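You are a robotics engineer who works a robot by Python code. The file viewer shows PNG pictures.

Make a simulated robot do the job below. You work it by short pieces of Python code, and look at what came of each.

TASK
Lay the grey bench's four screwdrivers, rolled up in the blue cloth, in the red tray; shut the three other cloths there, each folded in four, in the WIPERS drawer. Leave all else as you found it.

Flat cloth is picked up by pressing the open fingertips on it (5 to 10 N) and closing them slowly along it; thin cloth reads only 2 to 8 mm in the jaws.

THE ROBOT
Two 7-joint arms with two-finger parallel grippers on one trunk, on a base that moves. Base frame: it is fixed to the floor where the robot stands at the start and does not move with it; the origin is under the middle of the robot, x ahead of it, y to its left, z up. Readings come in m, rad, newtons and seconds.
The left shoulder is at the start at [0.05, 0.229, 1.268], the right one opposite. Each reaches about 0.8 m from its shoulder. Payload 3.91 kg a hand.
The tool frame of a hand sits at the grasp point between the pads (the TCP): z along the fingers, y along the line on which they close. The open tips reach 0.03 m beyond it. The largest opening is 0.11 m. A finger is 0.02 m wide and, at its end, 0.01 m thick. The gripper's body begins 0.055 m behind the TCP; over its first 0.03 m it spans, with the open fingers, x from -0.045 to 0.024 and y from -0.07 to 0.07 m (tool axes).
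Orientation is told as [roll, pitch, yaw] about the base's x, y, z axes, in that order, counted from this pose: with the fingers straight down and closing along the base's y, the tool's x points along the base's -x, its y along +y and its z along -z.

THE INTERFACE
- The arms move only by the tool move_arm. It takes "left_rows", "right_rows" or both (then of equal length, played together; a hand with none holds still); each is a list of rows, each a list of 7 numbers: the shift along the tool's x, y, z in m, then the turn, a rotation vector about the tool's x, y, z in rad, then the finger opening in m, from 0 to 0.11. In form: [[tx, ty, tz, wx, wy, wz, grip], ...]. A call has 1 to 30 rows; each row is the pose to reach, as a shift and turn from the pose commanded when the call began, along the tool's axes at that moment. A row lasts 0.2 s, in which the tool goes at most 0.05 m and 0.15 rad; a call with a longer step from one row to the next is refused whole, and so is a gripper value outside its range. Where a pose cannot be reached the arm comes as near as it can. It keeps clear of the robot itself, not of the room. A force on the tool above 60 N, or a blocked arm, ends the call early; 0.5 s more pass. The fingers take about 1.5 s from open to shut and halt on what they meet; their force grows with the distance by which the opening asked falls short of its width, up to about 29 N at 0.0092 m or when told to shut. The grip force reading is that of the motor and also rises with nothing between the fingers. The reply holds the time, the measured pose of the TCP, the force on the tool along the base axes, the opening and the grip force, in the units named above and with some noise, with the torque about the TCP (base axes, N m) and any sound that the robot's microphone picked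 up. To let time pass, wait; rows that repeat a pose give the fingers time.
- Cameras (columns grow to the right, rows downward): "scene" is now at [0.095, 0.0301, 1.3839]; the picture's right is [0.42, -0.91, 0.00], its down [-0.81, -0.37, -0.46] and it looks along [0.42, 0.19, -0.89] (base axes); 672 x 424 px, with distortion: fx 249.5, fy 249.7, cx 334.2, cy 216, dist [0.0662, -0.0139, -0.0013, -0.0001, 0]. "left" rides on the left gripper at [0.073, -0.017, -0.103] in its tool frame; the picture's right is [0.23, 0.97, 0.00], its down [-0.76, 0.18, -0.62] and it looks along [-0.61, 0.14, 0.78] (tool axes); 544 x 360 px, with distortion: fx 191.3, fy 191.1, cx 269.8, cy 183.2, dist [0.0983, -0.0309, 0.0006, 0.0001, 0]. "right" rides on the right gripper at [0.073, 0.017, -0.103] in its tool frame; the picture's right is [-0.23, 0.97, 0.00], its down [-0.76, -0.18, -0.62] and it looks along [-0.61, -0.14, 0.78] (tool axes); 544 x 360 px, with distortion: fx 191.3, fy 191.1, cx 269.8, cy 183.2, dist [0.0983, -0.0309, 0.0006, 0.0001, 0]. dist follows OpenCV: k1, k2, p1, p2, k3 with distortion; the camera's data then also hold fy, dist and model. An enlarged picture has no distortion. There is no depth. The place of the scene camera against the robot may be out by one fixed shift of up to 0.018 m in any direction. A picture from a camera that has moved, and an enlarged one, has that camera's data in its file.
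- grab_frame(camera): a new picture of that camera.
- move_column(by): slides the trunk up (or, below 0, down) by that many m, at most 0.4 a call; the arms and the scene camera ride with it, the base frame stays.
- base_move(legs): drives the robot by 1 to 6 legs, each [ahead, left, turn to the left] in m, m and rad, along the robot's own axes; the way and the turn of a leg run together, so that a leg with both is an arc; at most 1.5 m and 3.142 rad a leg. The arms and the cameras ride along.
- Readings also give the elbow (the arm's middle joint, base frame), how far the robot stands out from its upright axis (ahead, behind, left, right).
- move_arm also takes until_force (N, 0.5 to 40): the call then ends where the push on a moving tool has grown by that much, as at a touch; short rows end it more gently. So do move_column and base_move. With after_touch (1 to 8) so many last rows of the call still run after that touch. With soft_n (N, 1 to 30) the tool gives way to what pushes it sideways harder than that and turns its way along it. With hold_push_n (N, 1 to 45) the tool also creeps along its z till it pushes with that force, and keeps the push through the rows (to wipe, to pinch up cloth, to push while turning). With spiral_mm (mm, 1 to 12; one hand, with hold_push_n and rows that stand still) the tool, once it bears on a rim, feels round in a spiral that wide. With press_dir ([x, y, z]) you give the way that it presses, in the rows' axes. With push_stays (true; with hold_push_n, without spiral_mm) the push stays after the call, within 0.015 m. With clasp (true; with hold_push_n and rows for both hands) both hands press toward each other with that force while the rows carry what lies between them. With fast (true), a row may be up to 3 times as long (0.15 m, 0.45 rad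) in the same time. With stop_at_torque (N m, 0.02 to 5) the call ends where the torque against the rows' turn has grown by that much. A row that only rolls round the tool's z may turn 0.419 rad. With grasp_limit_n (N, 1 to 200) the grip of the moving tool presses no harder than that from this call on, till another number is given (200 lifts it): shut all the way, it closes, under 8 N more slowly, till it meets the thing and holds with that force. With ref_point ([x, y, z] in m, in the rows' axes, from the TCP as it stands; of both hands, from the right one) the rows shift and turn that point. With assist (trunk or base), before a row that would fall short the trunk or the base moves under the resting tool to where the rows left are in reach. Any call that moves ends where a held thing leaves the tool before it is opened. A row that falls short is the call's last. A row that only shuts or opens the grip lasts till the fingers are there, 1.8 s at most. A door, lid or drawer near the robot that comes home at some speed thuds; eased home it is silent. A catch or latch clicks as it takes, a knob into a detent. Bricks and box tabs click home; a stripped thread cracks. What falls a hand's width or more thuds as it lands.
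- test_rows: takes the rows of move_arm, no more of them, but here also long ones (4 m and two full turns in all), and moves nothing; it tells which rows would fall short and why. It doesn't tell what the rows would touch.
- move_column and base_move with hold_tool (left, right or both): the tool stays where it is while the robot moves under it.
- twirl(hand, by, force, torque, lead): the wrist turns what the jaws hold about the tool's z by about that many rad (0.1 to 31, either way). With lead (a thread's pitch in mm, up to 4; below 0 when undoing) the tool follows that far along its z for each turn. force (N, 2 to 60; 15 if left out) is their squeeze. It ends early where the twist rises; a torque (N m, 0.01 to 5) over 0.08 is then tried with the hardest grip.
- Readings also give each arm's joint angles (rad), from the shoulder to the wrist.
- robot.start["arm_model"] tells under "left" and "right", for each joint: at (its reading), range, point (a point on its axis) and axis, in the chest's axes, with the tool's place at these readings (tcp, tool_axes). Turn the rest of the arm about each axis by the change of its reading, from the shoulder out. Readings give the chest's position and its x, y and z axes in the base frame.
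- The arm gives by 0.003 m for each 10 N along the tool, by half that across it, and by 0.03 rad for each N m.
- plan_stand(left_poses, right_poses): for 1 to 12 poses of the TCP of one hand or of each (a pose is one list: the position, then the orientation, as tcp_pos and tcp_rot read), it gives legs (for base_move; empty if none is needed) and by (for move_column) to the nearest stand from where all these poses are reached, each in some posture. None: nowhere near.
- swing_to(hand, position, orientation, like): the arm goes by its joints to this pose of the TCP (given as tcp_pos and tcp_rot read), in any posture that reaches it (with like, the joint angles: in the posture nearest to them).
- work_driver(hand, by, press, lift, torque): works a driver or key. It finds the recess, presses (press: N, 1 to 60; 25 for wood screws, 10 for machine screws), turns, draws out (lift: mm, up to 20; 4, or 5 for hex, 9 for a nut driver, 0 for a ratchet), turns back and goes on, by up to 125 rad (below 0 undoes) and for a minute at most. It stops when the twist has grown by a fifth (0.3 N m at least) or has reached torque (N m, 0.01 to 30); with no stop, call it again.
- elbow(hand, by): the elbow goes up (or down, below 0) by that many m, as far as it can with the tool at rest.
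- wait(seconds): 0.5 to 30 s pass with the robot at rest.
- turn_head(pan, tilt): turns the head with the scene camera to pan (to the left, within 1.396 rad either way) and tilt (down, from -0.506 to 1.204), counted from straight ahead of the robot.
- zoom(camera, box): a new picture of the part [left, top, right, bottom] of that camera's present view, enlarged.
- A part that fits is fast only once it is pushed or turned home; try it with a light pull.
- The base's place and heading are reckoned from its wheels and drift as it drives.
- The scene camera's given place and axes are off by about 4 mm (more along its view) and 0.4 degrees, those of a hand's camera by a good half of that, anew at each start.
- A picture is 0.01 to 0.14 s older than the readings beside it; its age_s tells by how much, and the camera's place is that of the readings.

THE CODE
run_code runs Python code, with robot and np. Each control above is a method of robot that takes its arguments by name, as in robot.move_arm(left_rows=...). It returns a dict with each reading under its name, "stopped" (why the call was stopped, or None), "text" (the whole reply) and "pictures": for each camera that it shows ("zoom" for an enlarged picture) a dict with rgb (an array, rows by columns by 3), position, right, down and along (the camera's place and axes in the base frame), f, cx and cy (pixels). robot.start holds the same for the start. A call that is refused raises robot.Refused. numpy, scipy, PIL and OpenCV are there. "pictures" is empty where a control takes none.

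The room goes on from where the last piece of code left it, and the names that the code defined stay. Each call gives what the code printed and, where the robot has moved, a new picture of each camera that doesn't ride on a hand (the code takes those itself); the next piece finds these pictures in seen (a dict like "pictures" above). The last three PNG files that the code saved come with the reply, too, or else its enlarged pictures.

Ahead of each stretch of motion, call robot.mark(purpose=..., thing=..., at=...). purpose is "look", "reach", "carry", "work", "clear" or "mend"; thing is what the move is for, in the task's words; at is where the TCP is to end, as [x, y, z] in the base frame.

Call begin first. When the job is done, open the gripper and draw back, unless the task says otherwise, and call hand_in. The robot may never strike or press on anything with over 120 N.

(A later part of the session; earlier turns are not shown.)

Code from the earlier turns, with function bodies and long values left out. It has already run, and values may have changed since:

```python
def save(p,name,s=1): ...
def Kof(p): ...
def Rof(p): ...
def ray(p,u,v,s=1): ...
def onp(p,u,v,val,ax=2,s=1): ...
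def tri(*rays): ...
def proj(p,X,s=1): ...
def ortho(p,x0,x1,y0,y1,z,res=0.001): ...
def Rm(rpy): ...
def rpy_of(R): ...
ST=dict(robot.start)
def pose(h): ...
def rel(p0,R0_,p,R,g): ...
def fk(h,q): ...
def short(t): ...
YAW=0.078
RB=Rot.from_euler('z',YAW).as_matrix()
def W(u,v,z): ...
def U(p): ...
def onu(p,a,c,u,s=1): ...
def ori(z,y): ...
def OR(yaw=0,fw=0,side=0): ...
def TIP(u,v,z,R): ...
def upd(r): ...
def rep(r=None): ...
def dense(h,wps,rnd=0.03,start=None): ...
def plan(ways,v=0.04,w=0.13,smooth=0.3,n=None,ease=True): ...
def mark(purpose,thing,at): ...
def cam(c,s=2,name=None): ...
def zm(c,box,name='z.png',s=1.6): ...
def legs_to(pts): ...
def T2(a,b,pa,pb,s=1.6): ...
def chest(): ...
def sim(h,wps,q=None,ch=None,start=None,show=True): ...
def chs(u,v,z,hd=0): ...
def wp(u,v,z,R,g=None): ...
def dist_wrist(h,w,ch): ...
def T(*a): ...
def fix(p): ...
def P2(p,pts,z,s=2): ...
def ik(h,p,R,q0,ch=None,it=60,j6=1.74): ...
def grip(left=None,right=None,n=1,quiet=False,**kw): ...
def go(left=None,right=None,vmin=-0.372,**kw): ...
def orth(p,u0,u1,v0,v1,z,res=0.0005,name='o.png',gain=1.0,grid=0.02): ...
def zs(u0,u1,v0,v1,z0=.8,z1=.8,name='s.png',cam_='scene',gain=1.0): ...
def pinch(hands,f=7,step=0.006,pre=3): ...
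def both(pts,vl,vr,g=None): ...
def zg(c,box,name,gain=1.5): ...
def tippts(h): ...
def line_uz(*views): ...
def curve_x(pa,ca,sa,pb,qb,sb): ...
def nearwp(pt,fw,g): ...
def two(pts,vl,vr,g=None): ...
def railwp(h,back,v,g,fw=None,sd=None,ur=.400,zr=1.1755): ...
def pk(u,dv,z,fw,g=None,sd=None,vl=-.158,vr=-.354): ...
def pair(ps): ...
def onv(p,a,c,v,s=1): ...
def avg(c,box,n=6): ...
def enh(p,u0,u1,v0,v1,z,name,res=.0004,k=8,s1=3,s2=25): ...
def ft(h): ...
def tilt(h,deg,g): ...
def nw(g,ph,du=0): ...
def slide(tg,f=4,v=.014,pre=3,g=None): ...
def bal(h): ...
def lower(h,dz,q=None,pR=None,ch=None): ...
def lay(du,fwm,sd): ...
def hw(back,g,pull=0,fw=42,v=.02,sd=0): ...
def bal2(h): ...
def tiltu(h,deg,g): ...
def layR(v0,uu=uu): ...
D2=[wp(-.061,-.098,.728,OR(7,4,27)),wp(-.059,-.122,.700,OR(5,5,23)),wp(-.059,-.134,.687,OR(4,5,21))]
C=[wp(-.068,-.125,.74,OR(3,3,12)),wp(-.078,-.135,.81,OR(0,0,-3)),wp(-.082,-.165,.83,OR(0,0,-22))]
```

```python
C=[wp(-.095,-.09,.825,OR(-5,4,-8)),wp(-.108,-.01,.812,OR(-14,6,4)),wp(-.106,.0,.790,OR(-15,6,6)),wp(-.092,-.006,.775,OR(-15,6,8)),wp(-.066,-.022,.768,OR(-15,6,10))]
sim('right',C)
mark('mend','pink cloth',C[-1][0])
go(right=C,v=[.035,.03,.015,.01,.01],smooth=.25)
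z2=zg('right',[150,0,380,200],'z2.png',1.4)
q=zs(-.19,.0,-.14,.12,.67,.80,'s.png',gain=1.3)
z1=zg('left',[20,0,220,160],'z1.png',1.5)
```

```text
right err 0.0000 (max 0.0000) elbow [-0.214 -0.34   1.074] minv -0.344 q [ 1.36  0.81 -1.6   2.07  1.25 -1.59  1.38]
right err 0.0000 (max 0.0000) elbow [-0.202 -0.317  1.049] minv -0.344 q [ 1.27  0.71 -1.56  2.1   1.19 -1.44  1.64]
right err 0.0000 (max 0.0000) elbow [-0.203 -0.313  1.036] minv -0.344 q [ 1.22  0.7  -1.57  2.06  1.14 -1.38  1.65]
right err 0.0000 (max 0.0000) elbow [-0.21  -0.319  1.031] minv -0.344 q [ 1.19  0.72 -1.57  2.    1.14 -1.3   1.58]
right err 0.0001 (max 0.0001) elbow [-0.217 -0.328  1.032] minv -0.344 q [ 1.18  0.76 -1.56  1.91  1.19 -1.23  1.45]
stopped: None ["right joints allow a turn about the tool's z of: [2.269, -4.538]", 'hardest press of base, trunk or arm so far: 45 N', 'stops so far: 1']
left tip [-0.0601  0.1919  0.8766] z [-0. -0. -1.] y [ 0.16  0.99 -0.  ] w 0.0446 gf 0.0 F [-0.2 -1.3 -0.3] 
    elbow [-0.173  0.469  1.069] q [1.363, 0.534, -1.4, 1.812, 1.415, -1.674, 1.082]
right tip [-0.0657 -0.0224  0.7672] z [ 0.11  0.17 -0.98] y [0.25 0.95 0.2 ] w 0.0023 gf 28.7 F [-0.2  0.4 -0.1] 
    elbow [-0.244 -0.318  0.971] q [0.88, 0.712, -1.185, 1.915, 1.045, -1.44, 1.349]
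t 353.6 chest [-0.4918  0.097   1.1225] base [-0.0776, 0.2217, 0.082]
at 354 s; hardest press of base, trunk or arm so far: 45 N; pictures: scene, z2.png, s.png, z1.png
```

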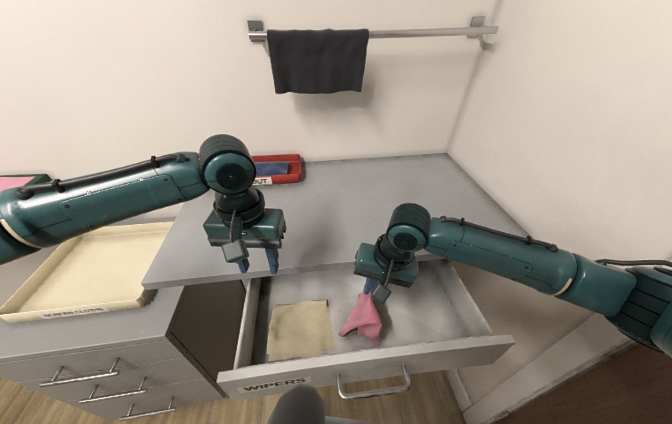

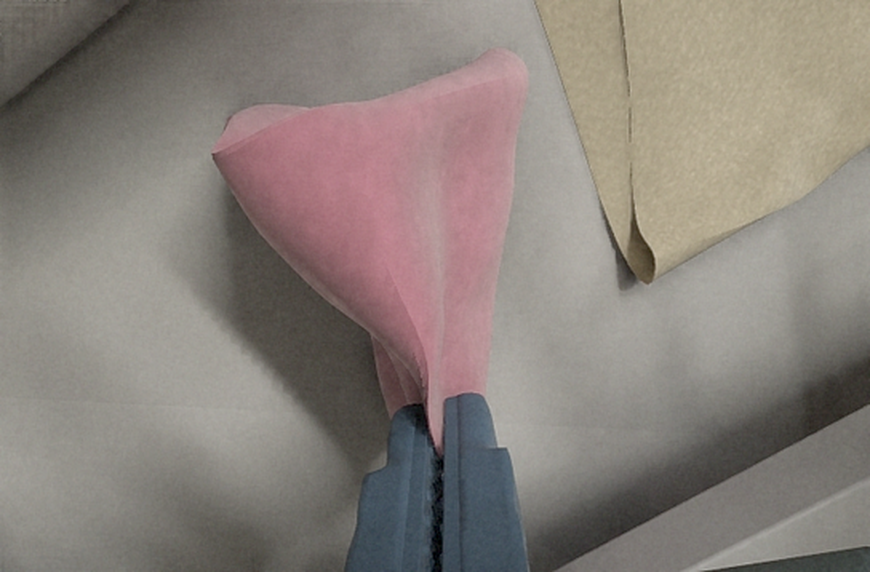

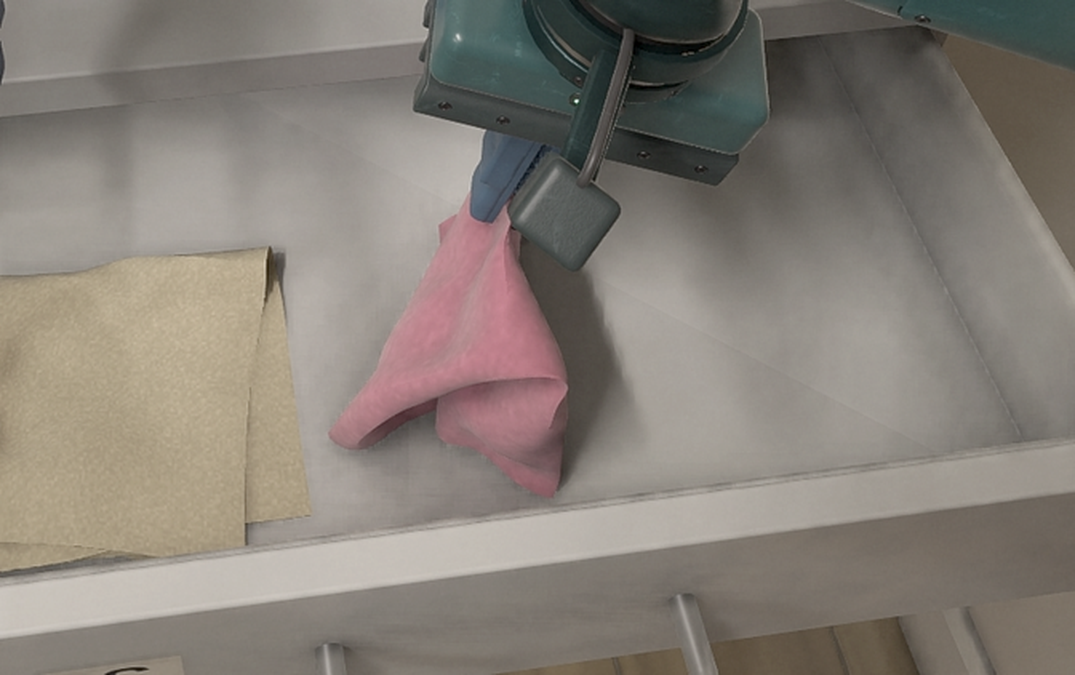

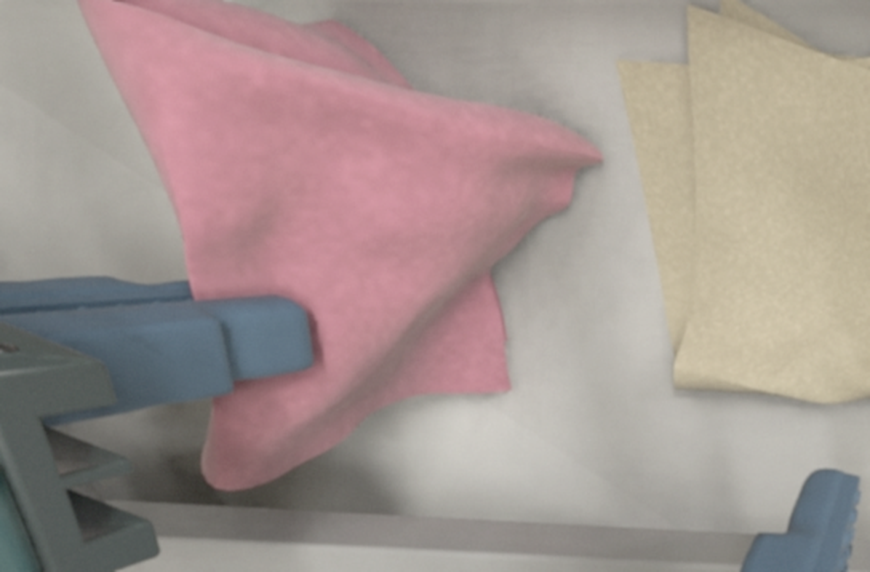

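```python
C=[wp(-.064,-.05,.757,OR(-13,6,15)),wp(-.063,-.085,.735,OR(-9,6,20))]
mark('carry','pink cloth',wp(-.06,-.134,.687,OR(0,5,21))[0])
go(right=C,v=.014,smooth=.25)
z2=zg('right',[150,0,380,200],'z2.png',1.4)
q=zs(-.19,.0,-.18,.08,.67,.78,'s.png',gain=1.3)
z1=zg('left',[0,0,200,160],'z1.png',1.5)
```

```text
stopped: None ["right joints allow a turn about the tool's z of: [2.094, -4.014]", 'hardest press of base, trunk or arm so far: 45 N', 'stops so far: 1']
left tip [-0.0601  0.1919  0.8766] z [-0. -0. -1.] y [ 0.16  0.99 -0.  ] w 0.0446 gf 0.0 F [-0.3 -1.2  0. ] 
    elbow [-0.173  0.47   1.069] q [1.363, 0.534, -1.4, 1.812, 1.415, -1.674, 1.082]
right tip [-0.0625 -0.0851  0.7358] z [ 0.09  0.34 -0.93] y [0.12 0.93 0.35] w 0.0023 gf 29.5 F [-0.2  0.4  0.1] 
    elbow [-0.297 -0.368  0.981] q [0.742, 0.932, -1.108, 1.841, 1.241, -1.148, 0.922]
t 355.3 chest [-0.4919  0.097   1.1225] base [-0.0776, 0.2217, 0.082]
at 355 s; hardest press of base, trunk or arm so far: 45 N; pictures: scene, z2.png, s.png, z1.png
```

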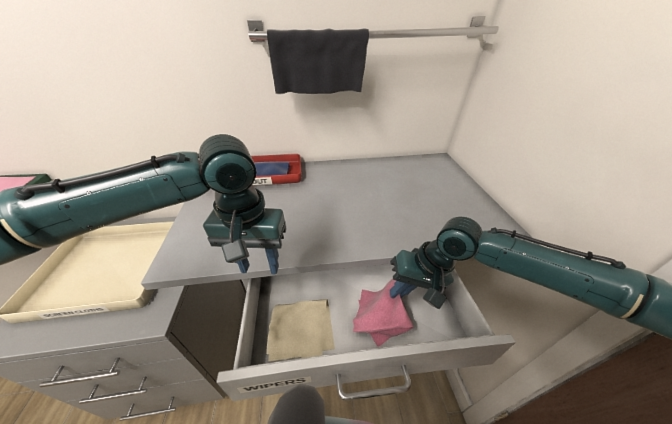

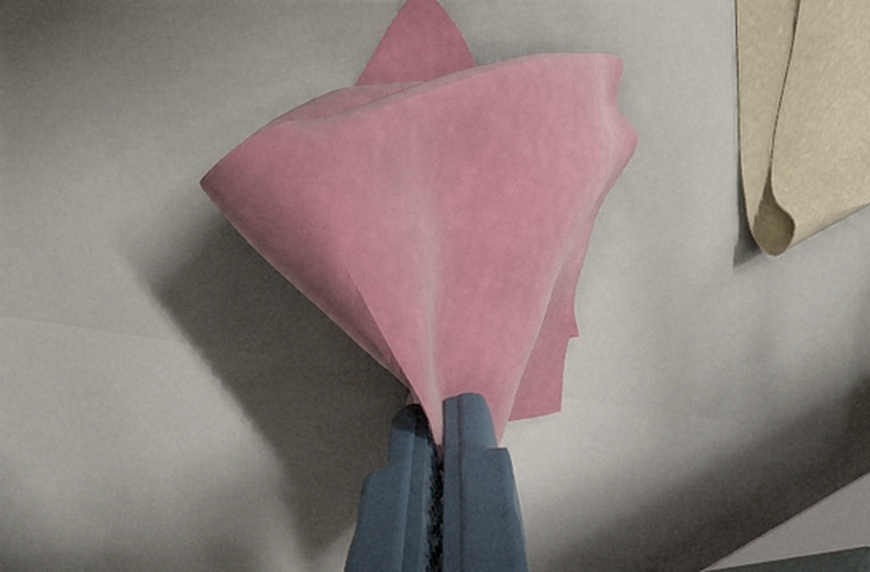

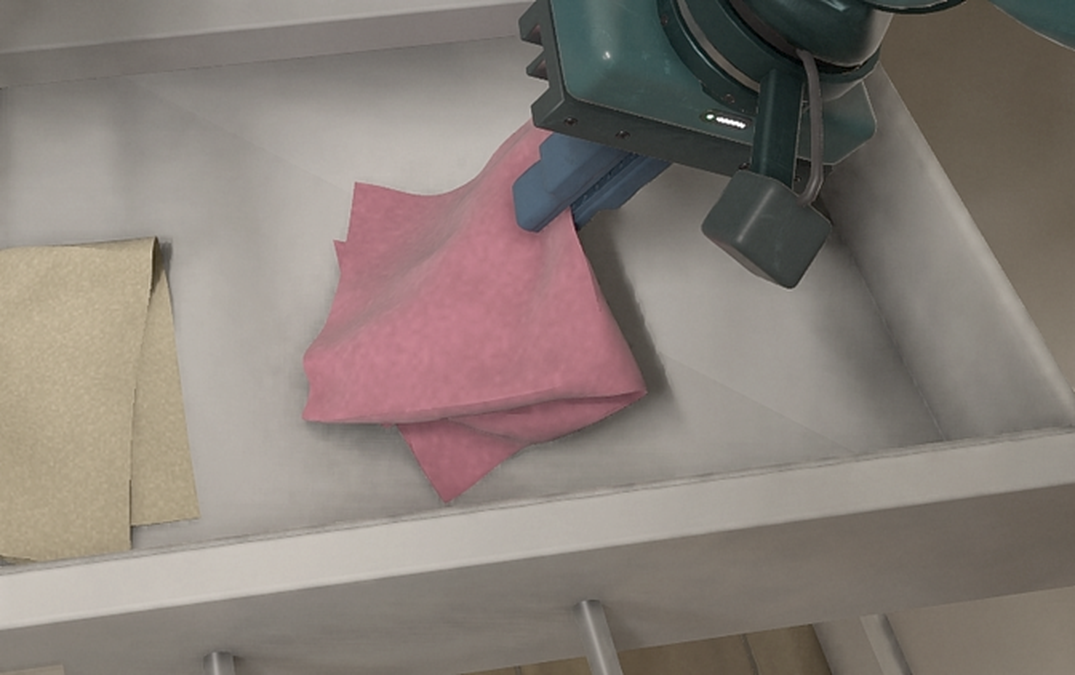

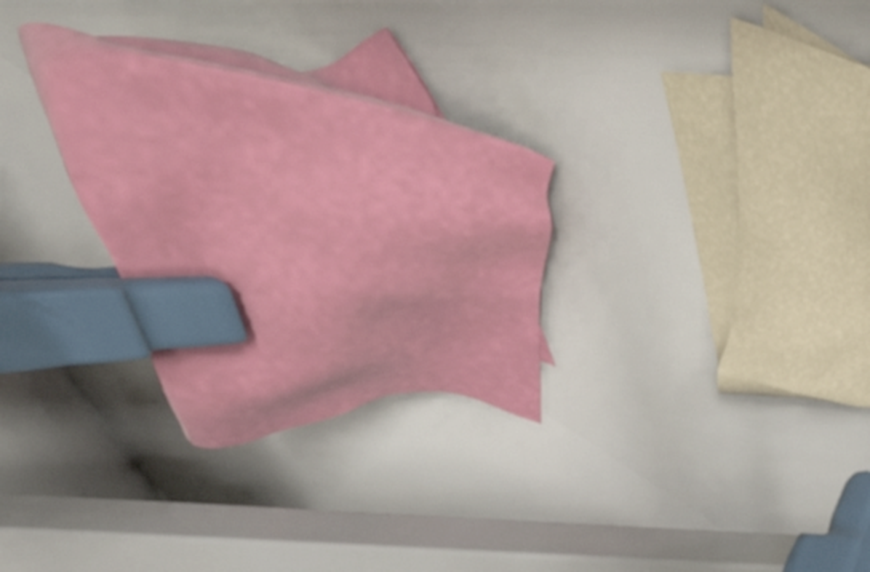

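```python
upd(robot.elbow(hand='right',by=-.075))
D2=[wp(-.066,-.112,.713,OR(-5,5,22)),wp(-.070,-.132,.694,OR(-2,4,22)),wp(-.071,-.140,.686,OR(-1,3,21))]
sim('right',D2+[wp(-.072,-.150,.702,OR(0,3,15))])
mark('carry','pink cloth',D2[-1][0])
go(right=D2,v=[.014,.014,.008],smooth=.25)
z2=zg('right',[150,0,380,200],'z2.png',1.5)
q=zs(-.18,.02,-.21,.03,.67,.72,'s.png',gain=1.4)
z1=zg('left',[0,0,180,150],'z1.png',1.5)
```

```text
right err 0.0001 (max 0.0001) elbow [-0.345 -0.344  0.915] minv -0.344 q [ 0.35  0.79 -0.6   1.78  1.13 -1.34  0.61]
right err 0.0000 (max 0.0000) elbow [-0.352 -0.349  0.918] minv -0.349 q [ 0.32  0.82 -0.59  1.72  1.16 -1.3   0.49]
right err 0.0000 (max 0.0000) elbow [-0.351 -0.349  0.918] minv -0.349 q [ 0.33  0.82 -0.6   1.69  1.16 -1.31  0.46]
right err 0.0000 (max 0.0000) elbow [-0.345 -0.354  0.926] minv -0.354 q [ 0.37  0.84 -0.63  1.76  1.08 -1.39  0.54]
stopped: None ["right joints allow a turn about the tool's z of: [3.142, -3.491]", 'hardest press of base, trunk or arm so far: 45 N', 'stops so far: 1']
left tip [-0.0601  0.1919  0.8765] z [-0. -0. -1.] y [ 0.16  0.99 -0.  ] w 0.0446 gf 0.0 F [-0.1 -0.9 -0.2] 
    elbow [-0.173  0.469  1.068] q [1.367, 0.534, -1.4, 1.813, 1.419, -1.676, 1.082]
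right tip [-0.0709 -0.1398  0.6861] z [ 0.05  0.36 -0.93] y [-0.    0.93  0.36] w 0.0023 gf 29.3 F [0.  0.4 0. ] 
    elbow [-0.351 -0.35   0.918] q [0.328, 0.82, -0.602, 1.693, 1.164, -1.304, 0.459]
t 358.3 chest [-0.4916  0.0971  1.121 ] base [-0.0776, 0.2217, 0.082]
at 359 s; hardest press of base, trunk or arm so far: 45 N; pictures: scene, z2.png, s.png, z1.png
```

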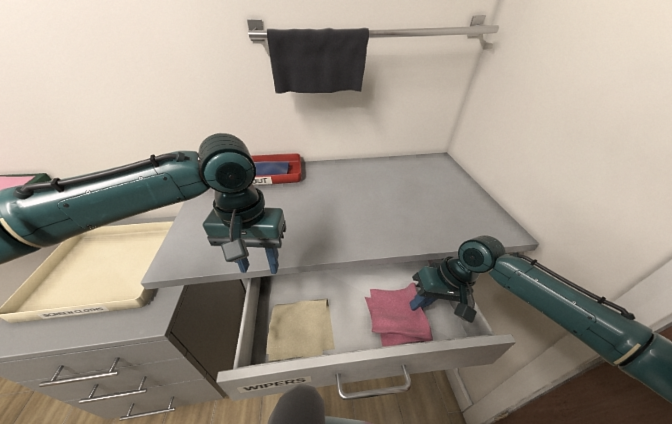

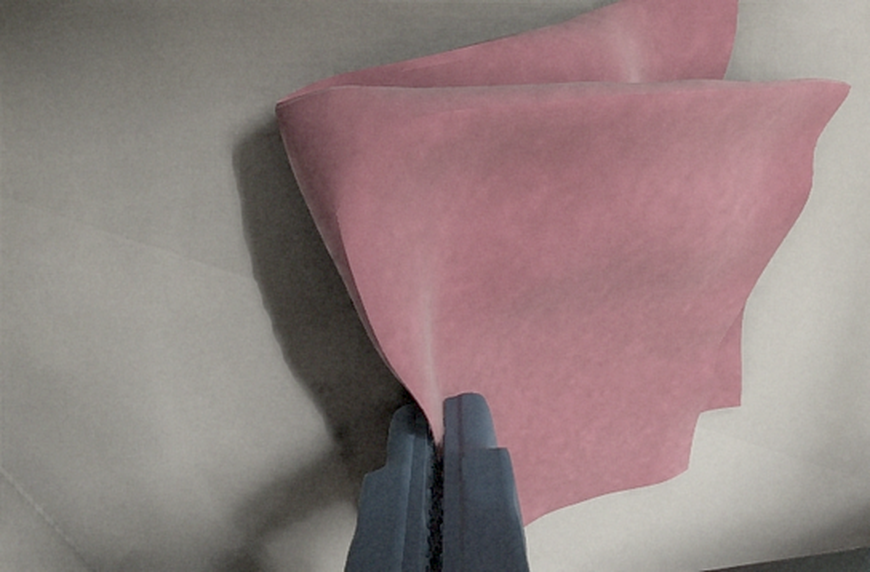

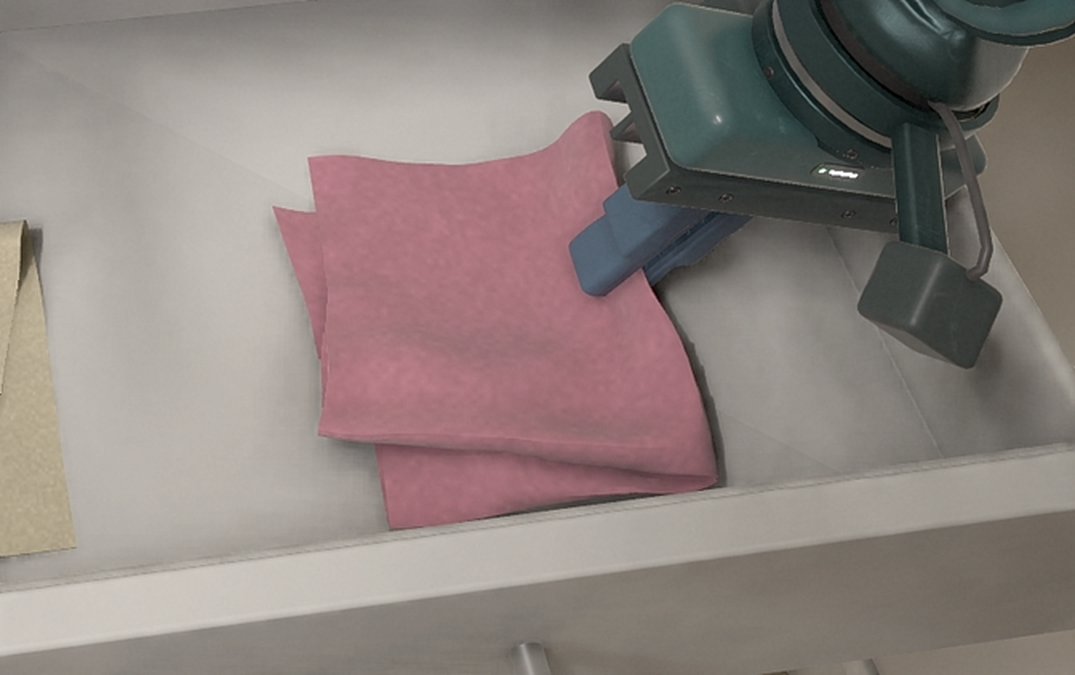

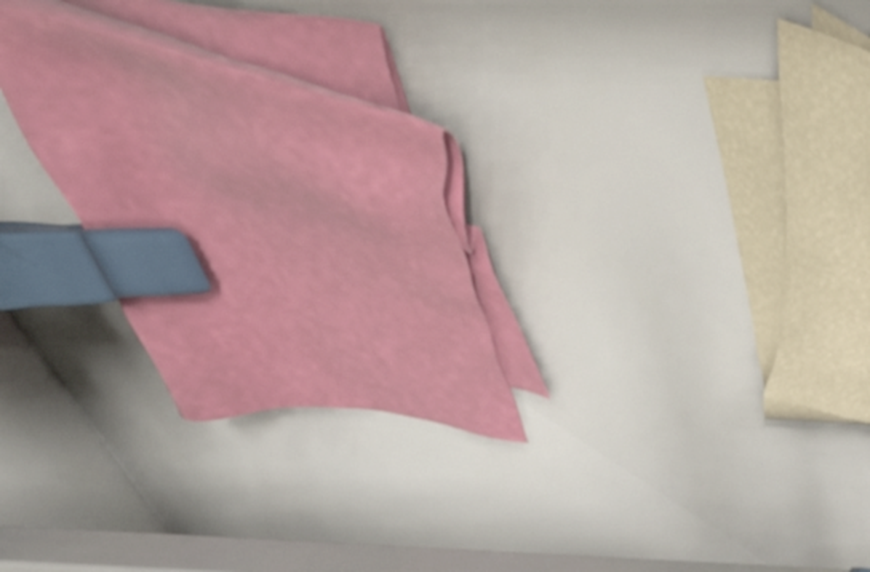

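```python
D=[wp(-.071,-.142,.688,OR(-1,3,20),.016),wp(-.072,-.151,.701,OR(0,3,15),.034),wp(-.074,-.152,.73,OR(0,2,8),.042),wp(-.078,-.10,.74,OR(0,0,0),.045)]
mark('clear','pink cloth',D[-1][0])
go(right=D,v=[.002,.008,.015,.025],smooth=.2)
z2=zg('right',[150,0,380,200],'z2.png',1.3)
q=zs(-.18,.02,-.21,.03,.67,.72,'s.png',gain=1.4)
im=orth(z2,-.18,.02,-.19,.02,.676,res=.00025,name='o1.png',gain=1.3)
```

```text
stopped: None ["right joints allow a turn about the tool's z of: [2.443, -4.014]", 'hardest press of base, trunk or arm so far: 45 N', 'stops so far: 1']
left tip [-0.0601  0.1918  0.8766] z [-0. -0. -1.] y [ 0.17  0.99 -0.  ] w 0.0446 gf 0.1 F [-0.3 -0.9  0. ] 
    elbow [-0.173  0.469  1.068] q [1.367, 0.532, -1.4, 1.813, 1.419, -1.676, 1.082]
right tip [-0.0779 -0.0994  0.7402] z [ 0. -0. -1.] y [ 0.  1. -0.] w 0.0445 gf 0.1 F [0.  0.5 0. ] 
    elbow [-0.288 -0.308  0.916] q [0.579, 0.66, -0.813, 1.857, 0.866, -1.766, 0.836]
t 360.9 chest [-0.4917  0.0971  1.121 ] base [-0.0776, 0.2217, 0.082]
at 361 s; hardest press of base, trunk or arm so far: 45 N; pictures: scene, z2.png, s.png, o1.png
```

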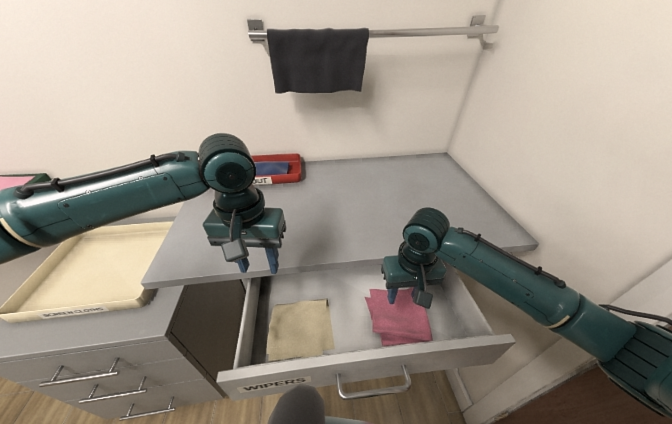

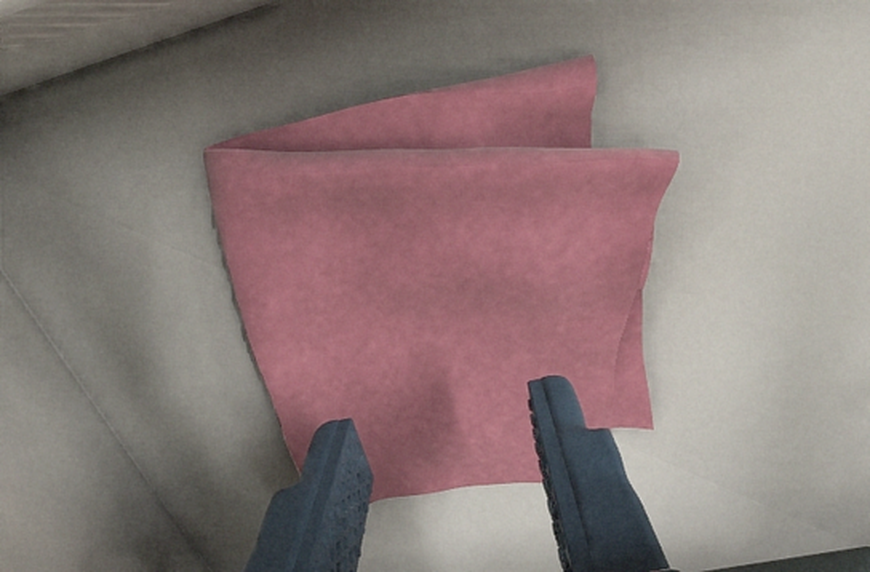

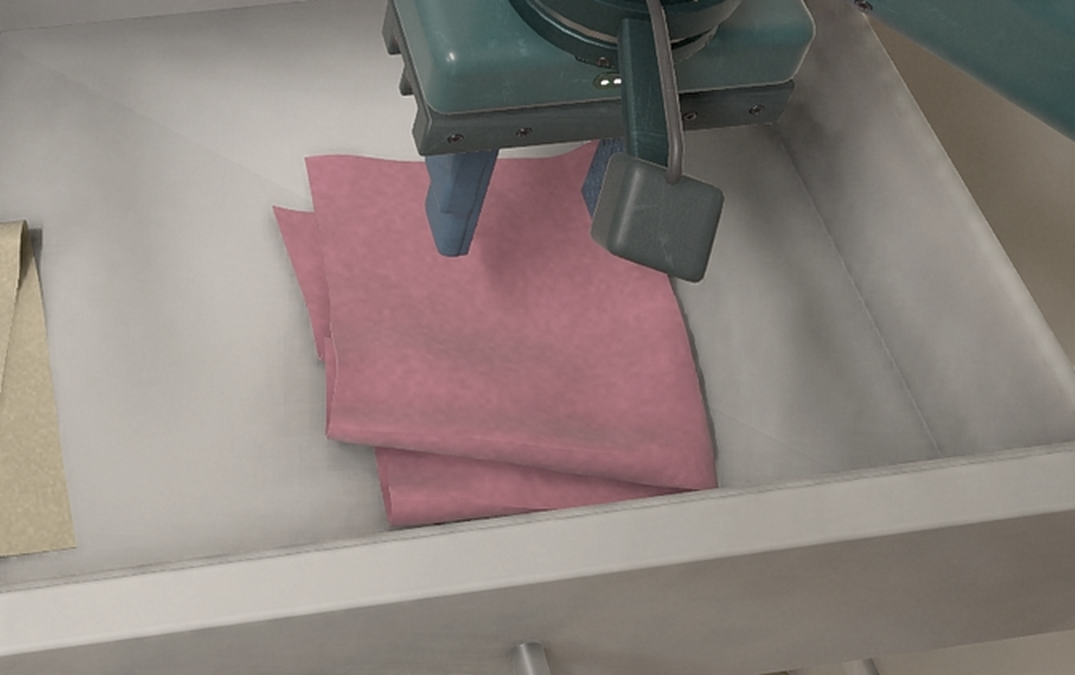

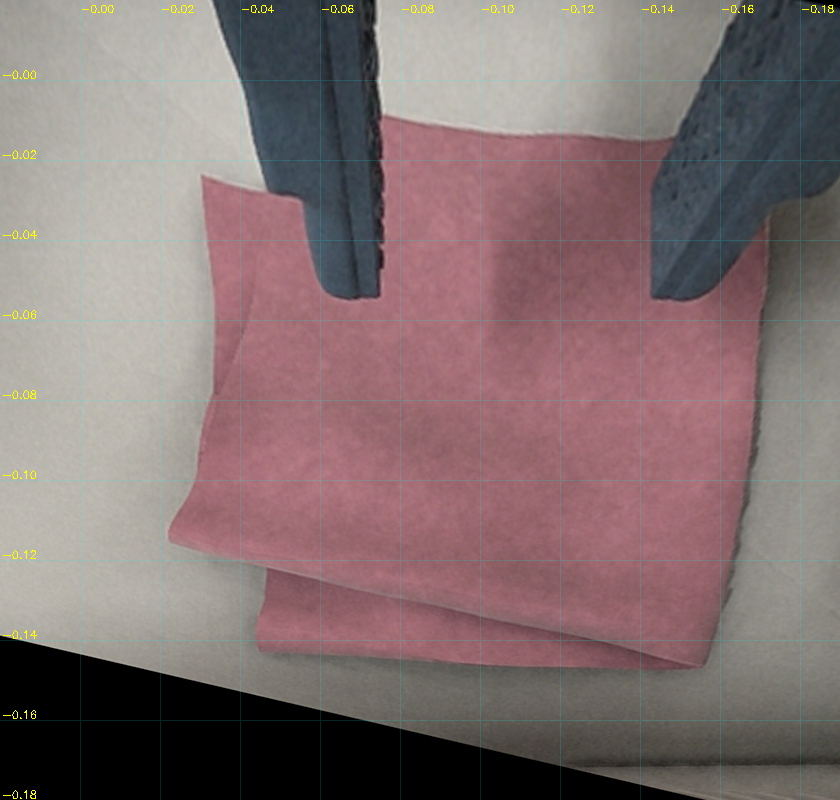

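```python
R=[wp(-.068,-.104,.70,OR(0),.045),wp(-.068,-.104,.676,OR(0),.045)]
mark('carry','pink cloth',W(-.07,-.16,.703))
go(right=R,v=[.025,.012],quiet=True)
print(sim('right',[wp(-.07,-.162,.673,OR(0))]))
slide({'right':(-.002,-.056)},f=4,pre=4)
q=zs(-.18,.02,-.25,.24,.67,.72,'s.png',gain=1.4)
```

```text
right err 0.0001 (max 0.0001) elbow [-0.317 -0.332  0.918] minv -0.332 q [ 0.48  0.75 -0.8   1.69  0.85 -1.53  0.65]
(array([ 0.4793,  0.7522, -0.8015,  1.6872,  0.8532, -1.5321,  0.6528]), np.float64(-0.33177245018458024))
stopped: None ["right joints allow a turn about the tool's z of: [3.142, -3.84]", 'hardest press of base, trunk or arm so far: 45 N', 'stops so far: 1']
left tip [-0.0602  0.1921  0.8766] z [-0. -0. -1.] y [ 0.16  0.99 -0.  ] w 0.0446 gf 0.0 F [ 0.  -0.9 -0.3] 
    elbow [-0.173  0.469  1.068] q [1.367, 0.534, -1.4, 1.813, 1.419, -1.676, 1.082]
right tip [-0.0689 -0.1585  0.6723] z [ 0.  0. -1.] y [-0.  1.  0.] w 0.0445 gf 0.1 F [-0.3  1.8  4.3] 
    elbow [-0.317 -0.329  0.916] q [0.478, 0.744, -0.801, 1.684, 0.846, -1.531, 0.651]
t 364.5 chest [-0.4919  0.0973  1.121 ] base [-0.0776, 0.2217, 0.082]
at 365 s; hardest press of base, trunk or arm so far: 45 N; pictures: scene, s.png
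```

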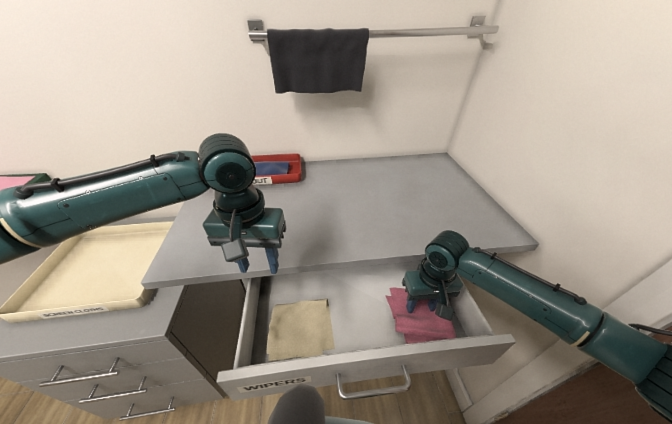

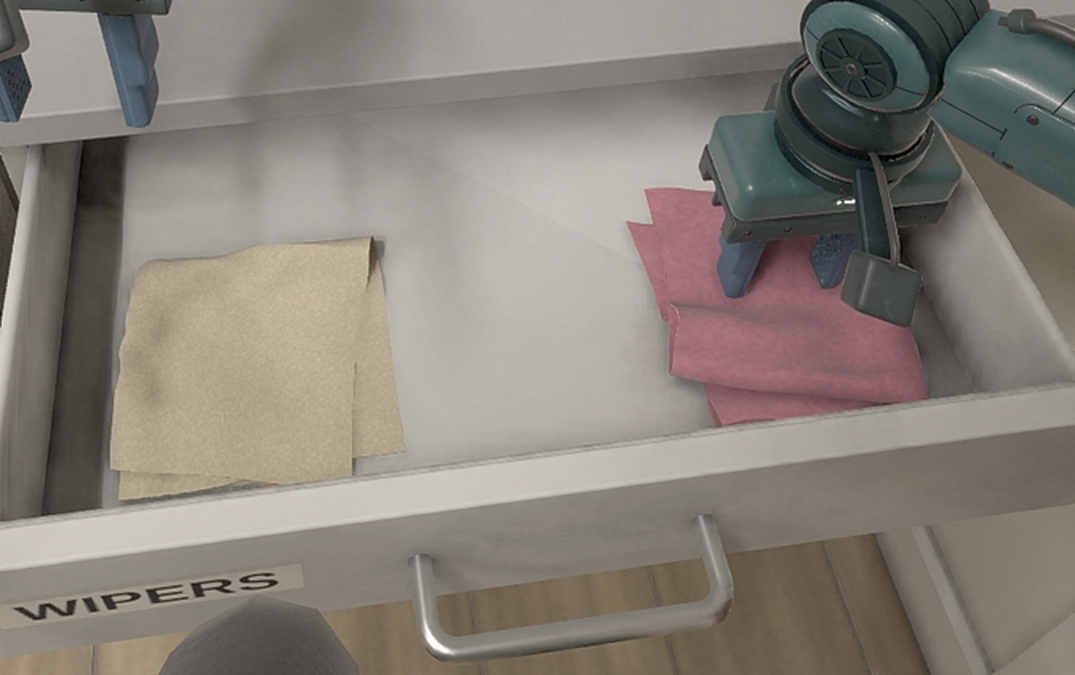

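```python
q=zs(-.16,-.02,-.22,-.05,.67,.70,'s.png',gain=1.3)
z2=zg('right',[170,10,390,170],'z2.png',1.3)
z1=zg('left',[0,0,120,130],'z1.png',1.5)
```

```text
at 365 s; hardest press of base, trunk or arm so far: 45 N; pictures: s.png, z2.png, z1.png
```

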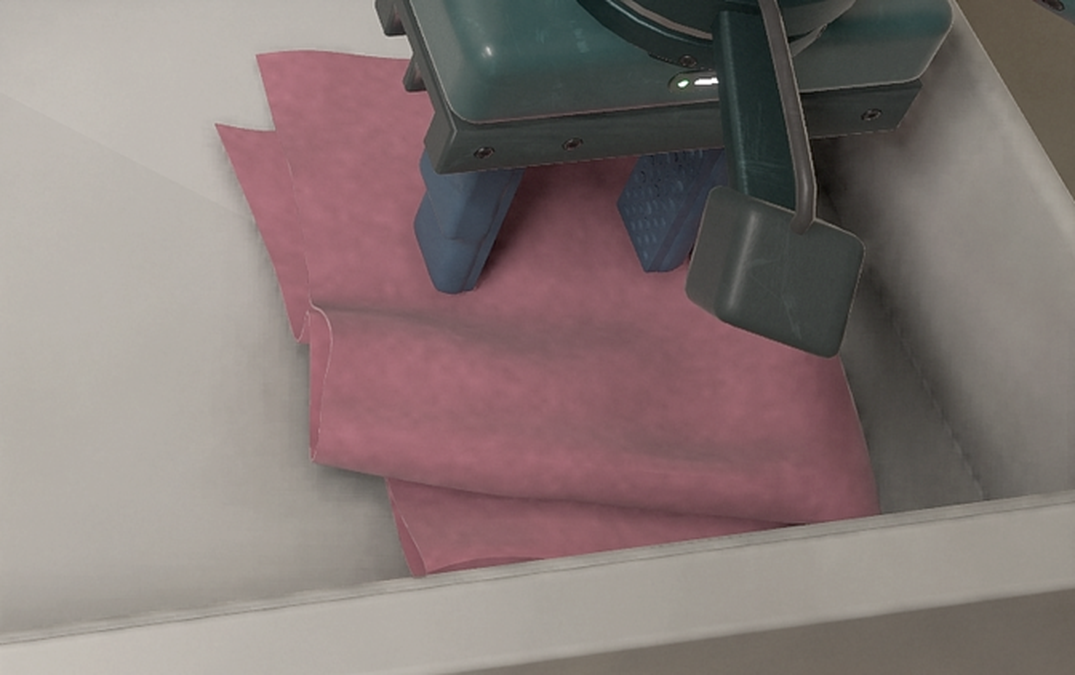

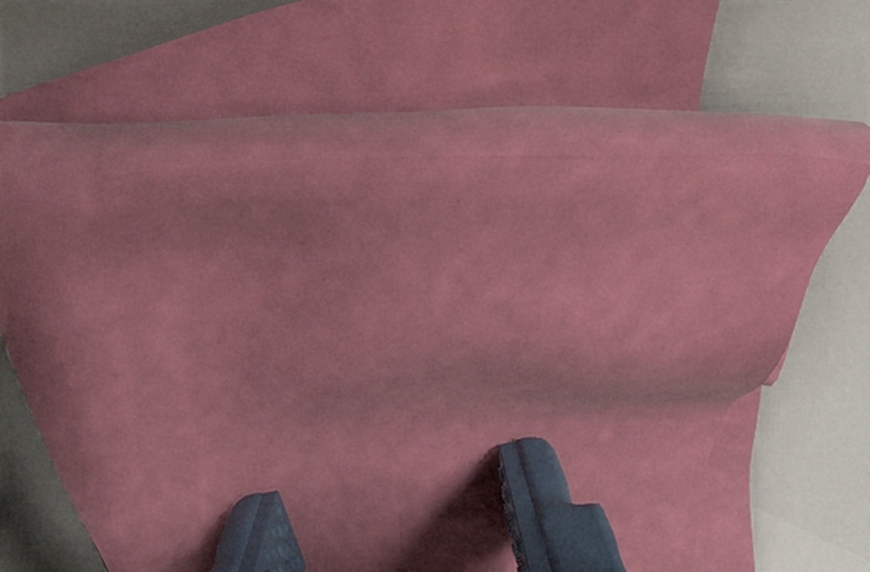

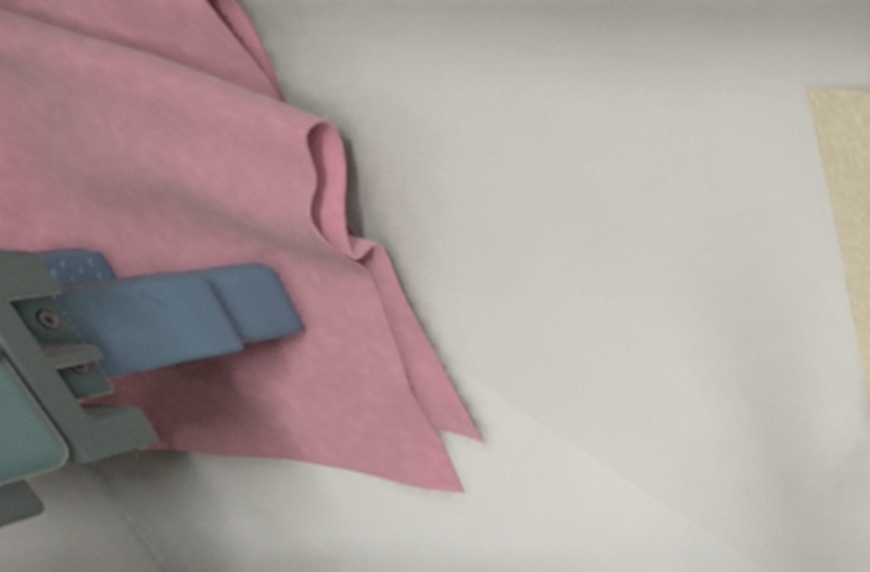

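```python
R=[wp(-.066,-.152,.682,OR(0),.045),wp(-.062,-.132,.681,OR(0),.045),wp(-.072,-.130,.678,OR(0),.045),wp(-.108,-.130,.678,OR(0),.045),wp(-.112,-.128,.70,OR(0),.045),wp(-.105,-.12,.76,OR(0),.045)]
mark('work','pink cloth',R[3][0])
go(right=R,v=[.01,.012,.008,.008,.015,.03],smooth=.2)
q=zs(-.18,.0,-.24,-.03,.67,.70,'s.png',gain=1.3)
z2=zg('right',[170,10,390,200],'z2.png',1.3)
z1=zg('left',[0,0,120,130],'z1.png',1.5)
```

```text
stopped: None ["right joints allow a turn about the tool's z of: [2.269, -4.014]", 'hardest press of base, trunk or arm so far: 45 N', 'stops so far: 1']
left tip [-0.0601  0.1919  0.8766] z [-0. -0. -1.] y [ 0.17  0.99 -0.  ] w 0.0446 gf 0.0 F [-0.2 -0.9 -0.1] 
    elbow [-0.173  0.469  1.068] q [1.367, 0.534, -1.4, 1.813, 1.419, -1.676, 1.082]
right tip [-0.1059 -0.1219  0.7586] z [-0.01 -0.   -1.  ] y [-0.  1.  0.] w 0.0445 gf 0.1 F [ 0.   0.5 -0.3] 
    elbow [-0.31  -0.335  0.925] q [0.518, 0.761, -0.747, 1.993, 0.925, -1.796, 0.857]
t 367.7 chest [-0.4917  0.0971  1.1209] base [-0.0776, 0.2217, 0.082]
at 368 s; hardest press of base, trunk or arm so far: 45 N; pictures: scene, s.png, z2.png, z1.png
```

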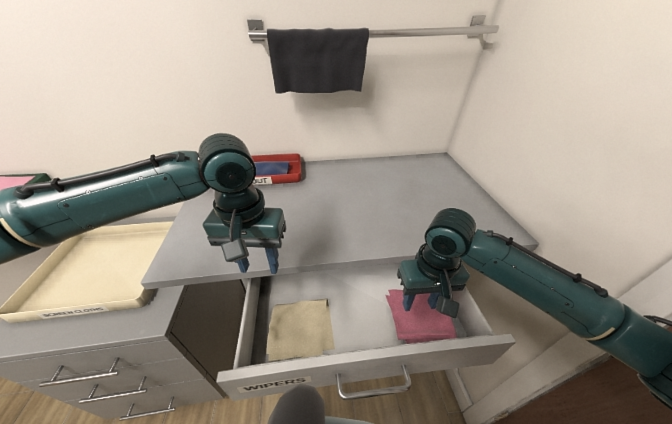

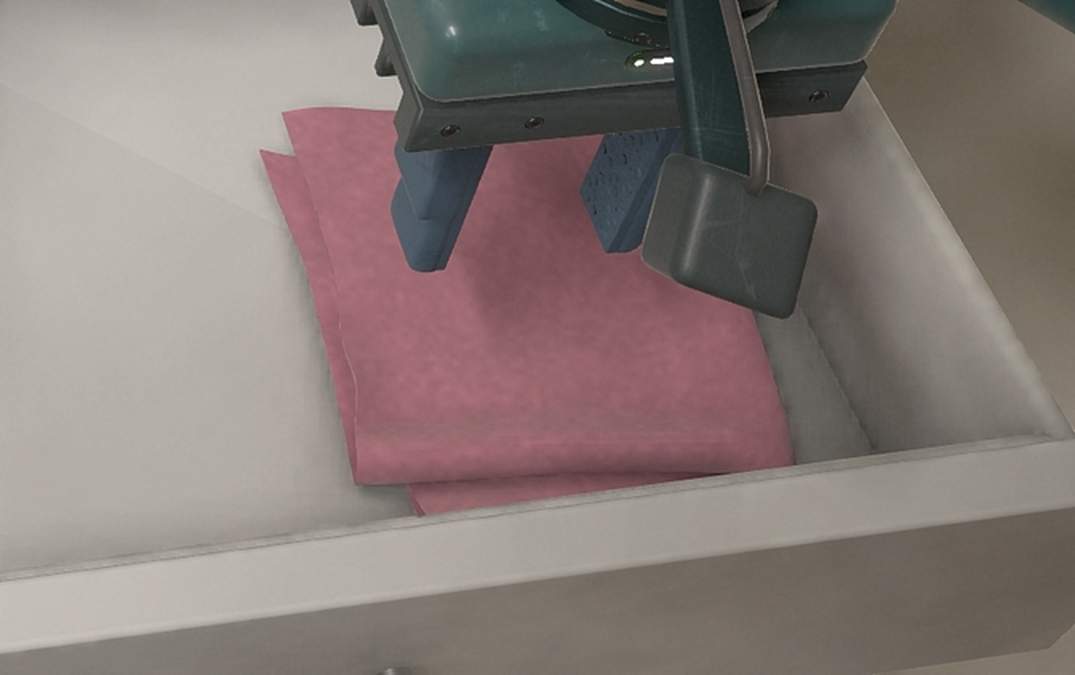

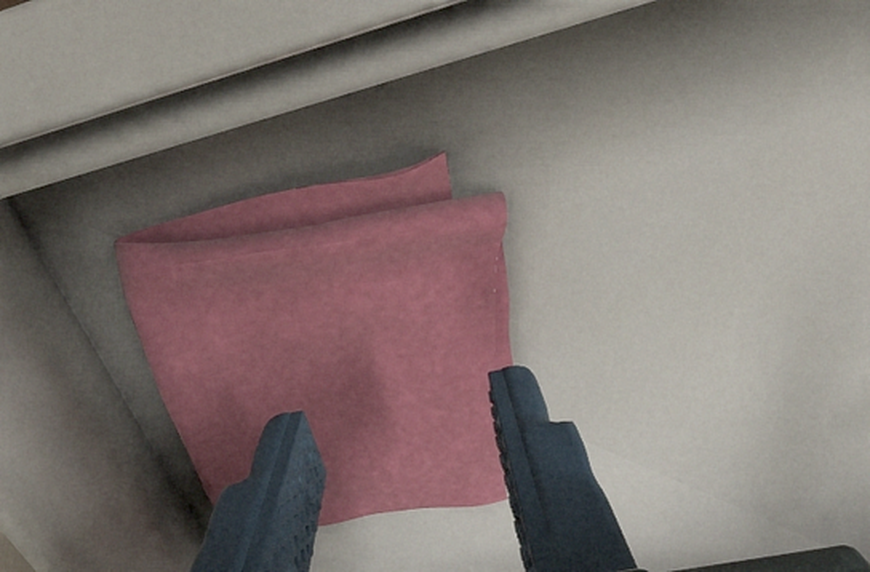

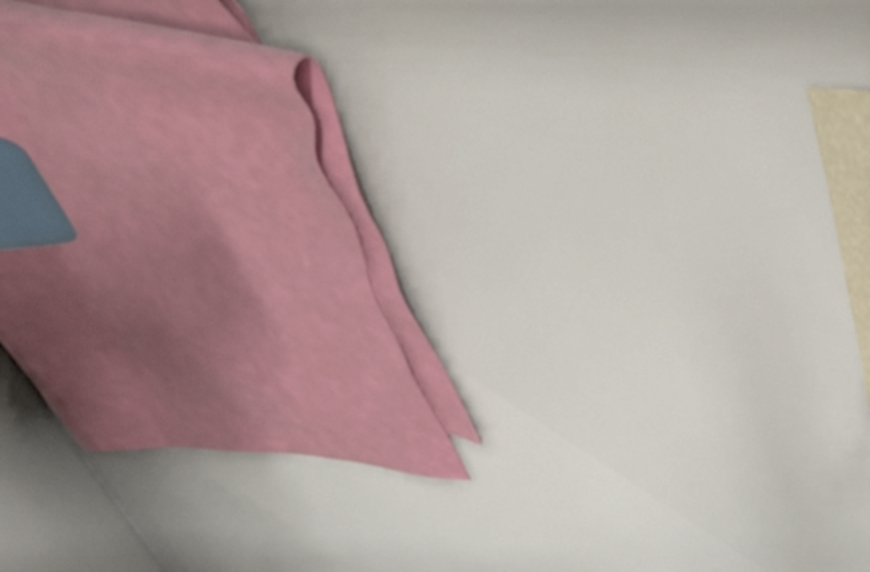

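```python
q=zs(.38,.40,-.12,.19,1.02,1.22,'s.png',gain=1.8)
L=[wp(-.01,.18,.93,OR(-28,12),.04),wp(.06,.165,1.0,OR(-55,35),.035),wp(.16,.15,1.10,OR(-80,62),.03),wp(.265,.137,1.183,OR(-90,90,-6),.03)]
R=[wp(-.07,-.09,.88,OR(12,5),.04),wp(.05,-.06,.98,OR(48,28,-5),.035),wp(.16,-.06,1.09,OR(78,58,-5),.03),wp(.265,-.064,1.177,OR(90,90,0),.03)]
ql,_=sim('left',L);qr,_=sim('right',R)
rows=plan({'left':L,'right':R},v=.045);print(len(rows['left_rows']),robot.test_rows(**rows)['text'][:600])
c0,A0=chest()
for du in(.06,.07):
    sh=RB@np.array([du,0,0]);ch=(c0+sh,A0)
    sim('left',[wp(.399,.137,1.183,OR(-90,90,-6))],q=ql,ch=ch,start=(L[-1][0]+sh,L[-1][1]));sim('right',[wp(.399,-.064,1.177,OR(90,90,0))],q=qr,ch=ch,start=(R[-1][0]+sh,R[-1][1]))
```

```text
left err 0.0000 (max 0.0002) elbow [-0.163  0.458  1.101] minv 0.458 q [ 1.49  0.49 -1.39  1.78  1.33 -1.66  0.76]
left err 0.0000 (max 0.0000) elbow [-0.159  0.448  1.141] minv 0.448 q [ 1.63  0.46 -1.46  1.78  1.07 -1.53  0.34]
left err 0.0000 (max 0.0000) elbow [-0.155  0.424  1.182] minv 0.424 q [ 1.78  0.38 -1.58  1.6   0.73 -1.29 -0.05]
left err 0.0000 (max 0.0000) elbow [-0.145  0.392  1.174] minv 0.392 q [ 1.75  0.27 -1.66  1.23  0.19 -0.84 -0.03]
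right err 0.0000 (max 0.0000) elbow [-0.232 -0.348  1.042] minv -0.351 q [ 1.17  0.84 -1.16  2.04  1.29 -1.74  0.91]
right err 0.0000 (max 0.0002) elbow [-0.182 -0.304  1.106] minv -0.351 q [ 1.49  0.66 -1.3   1.84  1.08 -1.68  0.28]
right err 0.0000 (max 0.0000) elbow [-0.176 -0.294  1.146] minv -0.351 q [ 1.65  0.62 -1.41  1.7   0.72 -1.38 -0.21]
right err 0.0000 (max 0.0000) elbow [-0.165 -0.275  1.136] minv -0.351 q [ 1.62  0.55 -1.47  1.4   0.13 -0.86 -0.18]
21 every row is in reach
left err 0.0000 (max 0.0000) elbow [-0.076  0.316  1.163] minv 0.316 q [ 1.71  0.02 -1.67  0.65  0.26 -0.51 -0.11]
right err 0.0000 (max 0.0000) elbow [-0.08  -0.212  1.141] minv -0.269 q [ 1.63  0.33 -1.48  0.91  0.16 -0.6  -0.22]
left err 0.0000 (max 0.0000) elbow [-0.066  0.331  1.165] minv 0.331 q [ 1.72  0.07 -1.67  0.76  0.24 -0.57 -0.09]
right err 0.0000 (max 0.0002) elbow [-0.073 -0.223  1.14 ] minv -0.270 q [ 1.63  0.37 -1.48  0.99  0.15 -0.64 -0.21]
at 368 s; hardest press of base, trunk or arm so far: 45 N; pictures: scene, s.png
```

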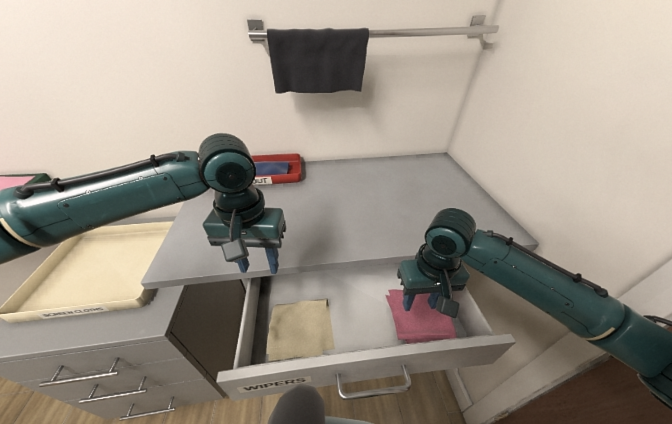

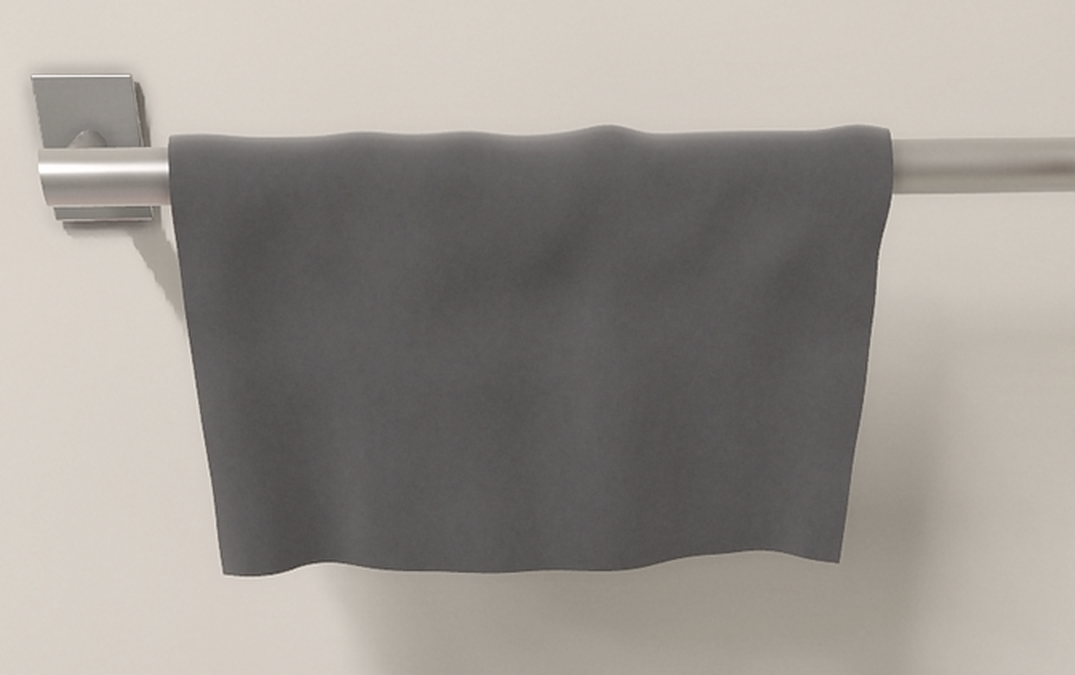

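```python
mark('reach','black cloth',W(.366,-.064,1.177))
go(left=L,right=R,v=.045,quiet=True)
x,y,th=ST['robot x, y, heading'];d=YAW-th
r=upd(robot.base_move(legs=[[.065*np.cos(d),.065*np.sin(d),0]]));rep(r)
pl=cam('left');pr=cam('right')
```

```text
stopped: None ['hardest press of base, trunk or arm so far: 45 N', 'stops so far: 1']
left tip [0.3281 0.1364 1.1836] z [ 0.99 -0.11 -0.  ] y [ 0.   -0.01  1.  ] w 0.0293 gf 0.0 F [-1.3 -1.2 -0.7] 
    elbow [-0.081  0.392  1.173] q [1.749, 0.265, -1.655, 1.23, 0.197, -0.843, -0.037]
right tip [ 0.3284 -0.0621  1.1776] z [ 1. -0.  0.] y [ 0.  0. -1.] w 0.0295 gf 0.0 F [-0.3 -0.5  0.3] 
    elbow [-0.098 -0.272  1.121] q [1.557, 0.545, -1.37, 1.4, 0.11, -0.876, -0.243]
t 373.8 chest [-0.428   0.0977  1.121 ] base [-0.0148, 0.2255, 0.087]
at 374 s; hardest press of base, trunk or arm so far: 45 N; pictures: scene, left.png, right.png
```

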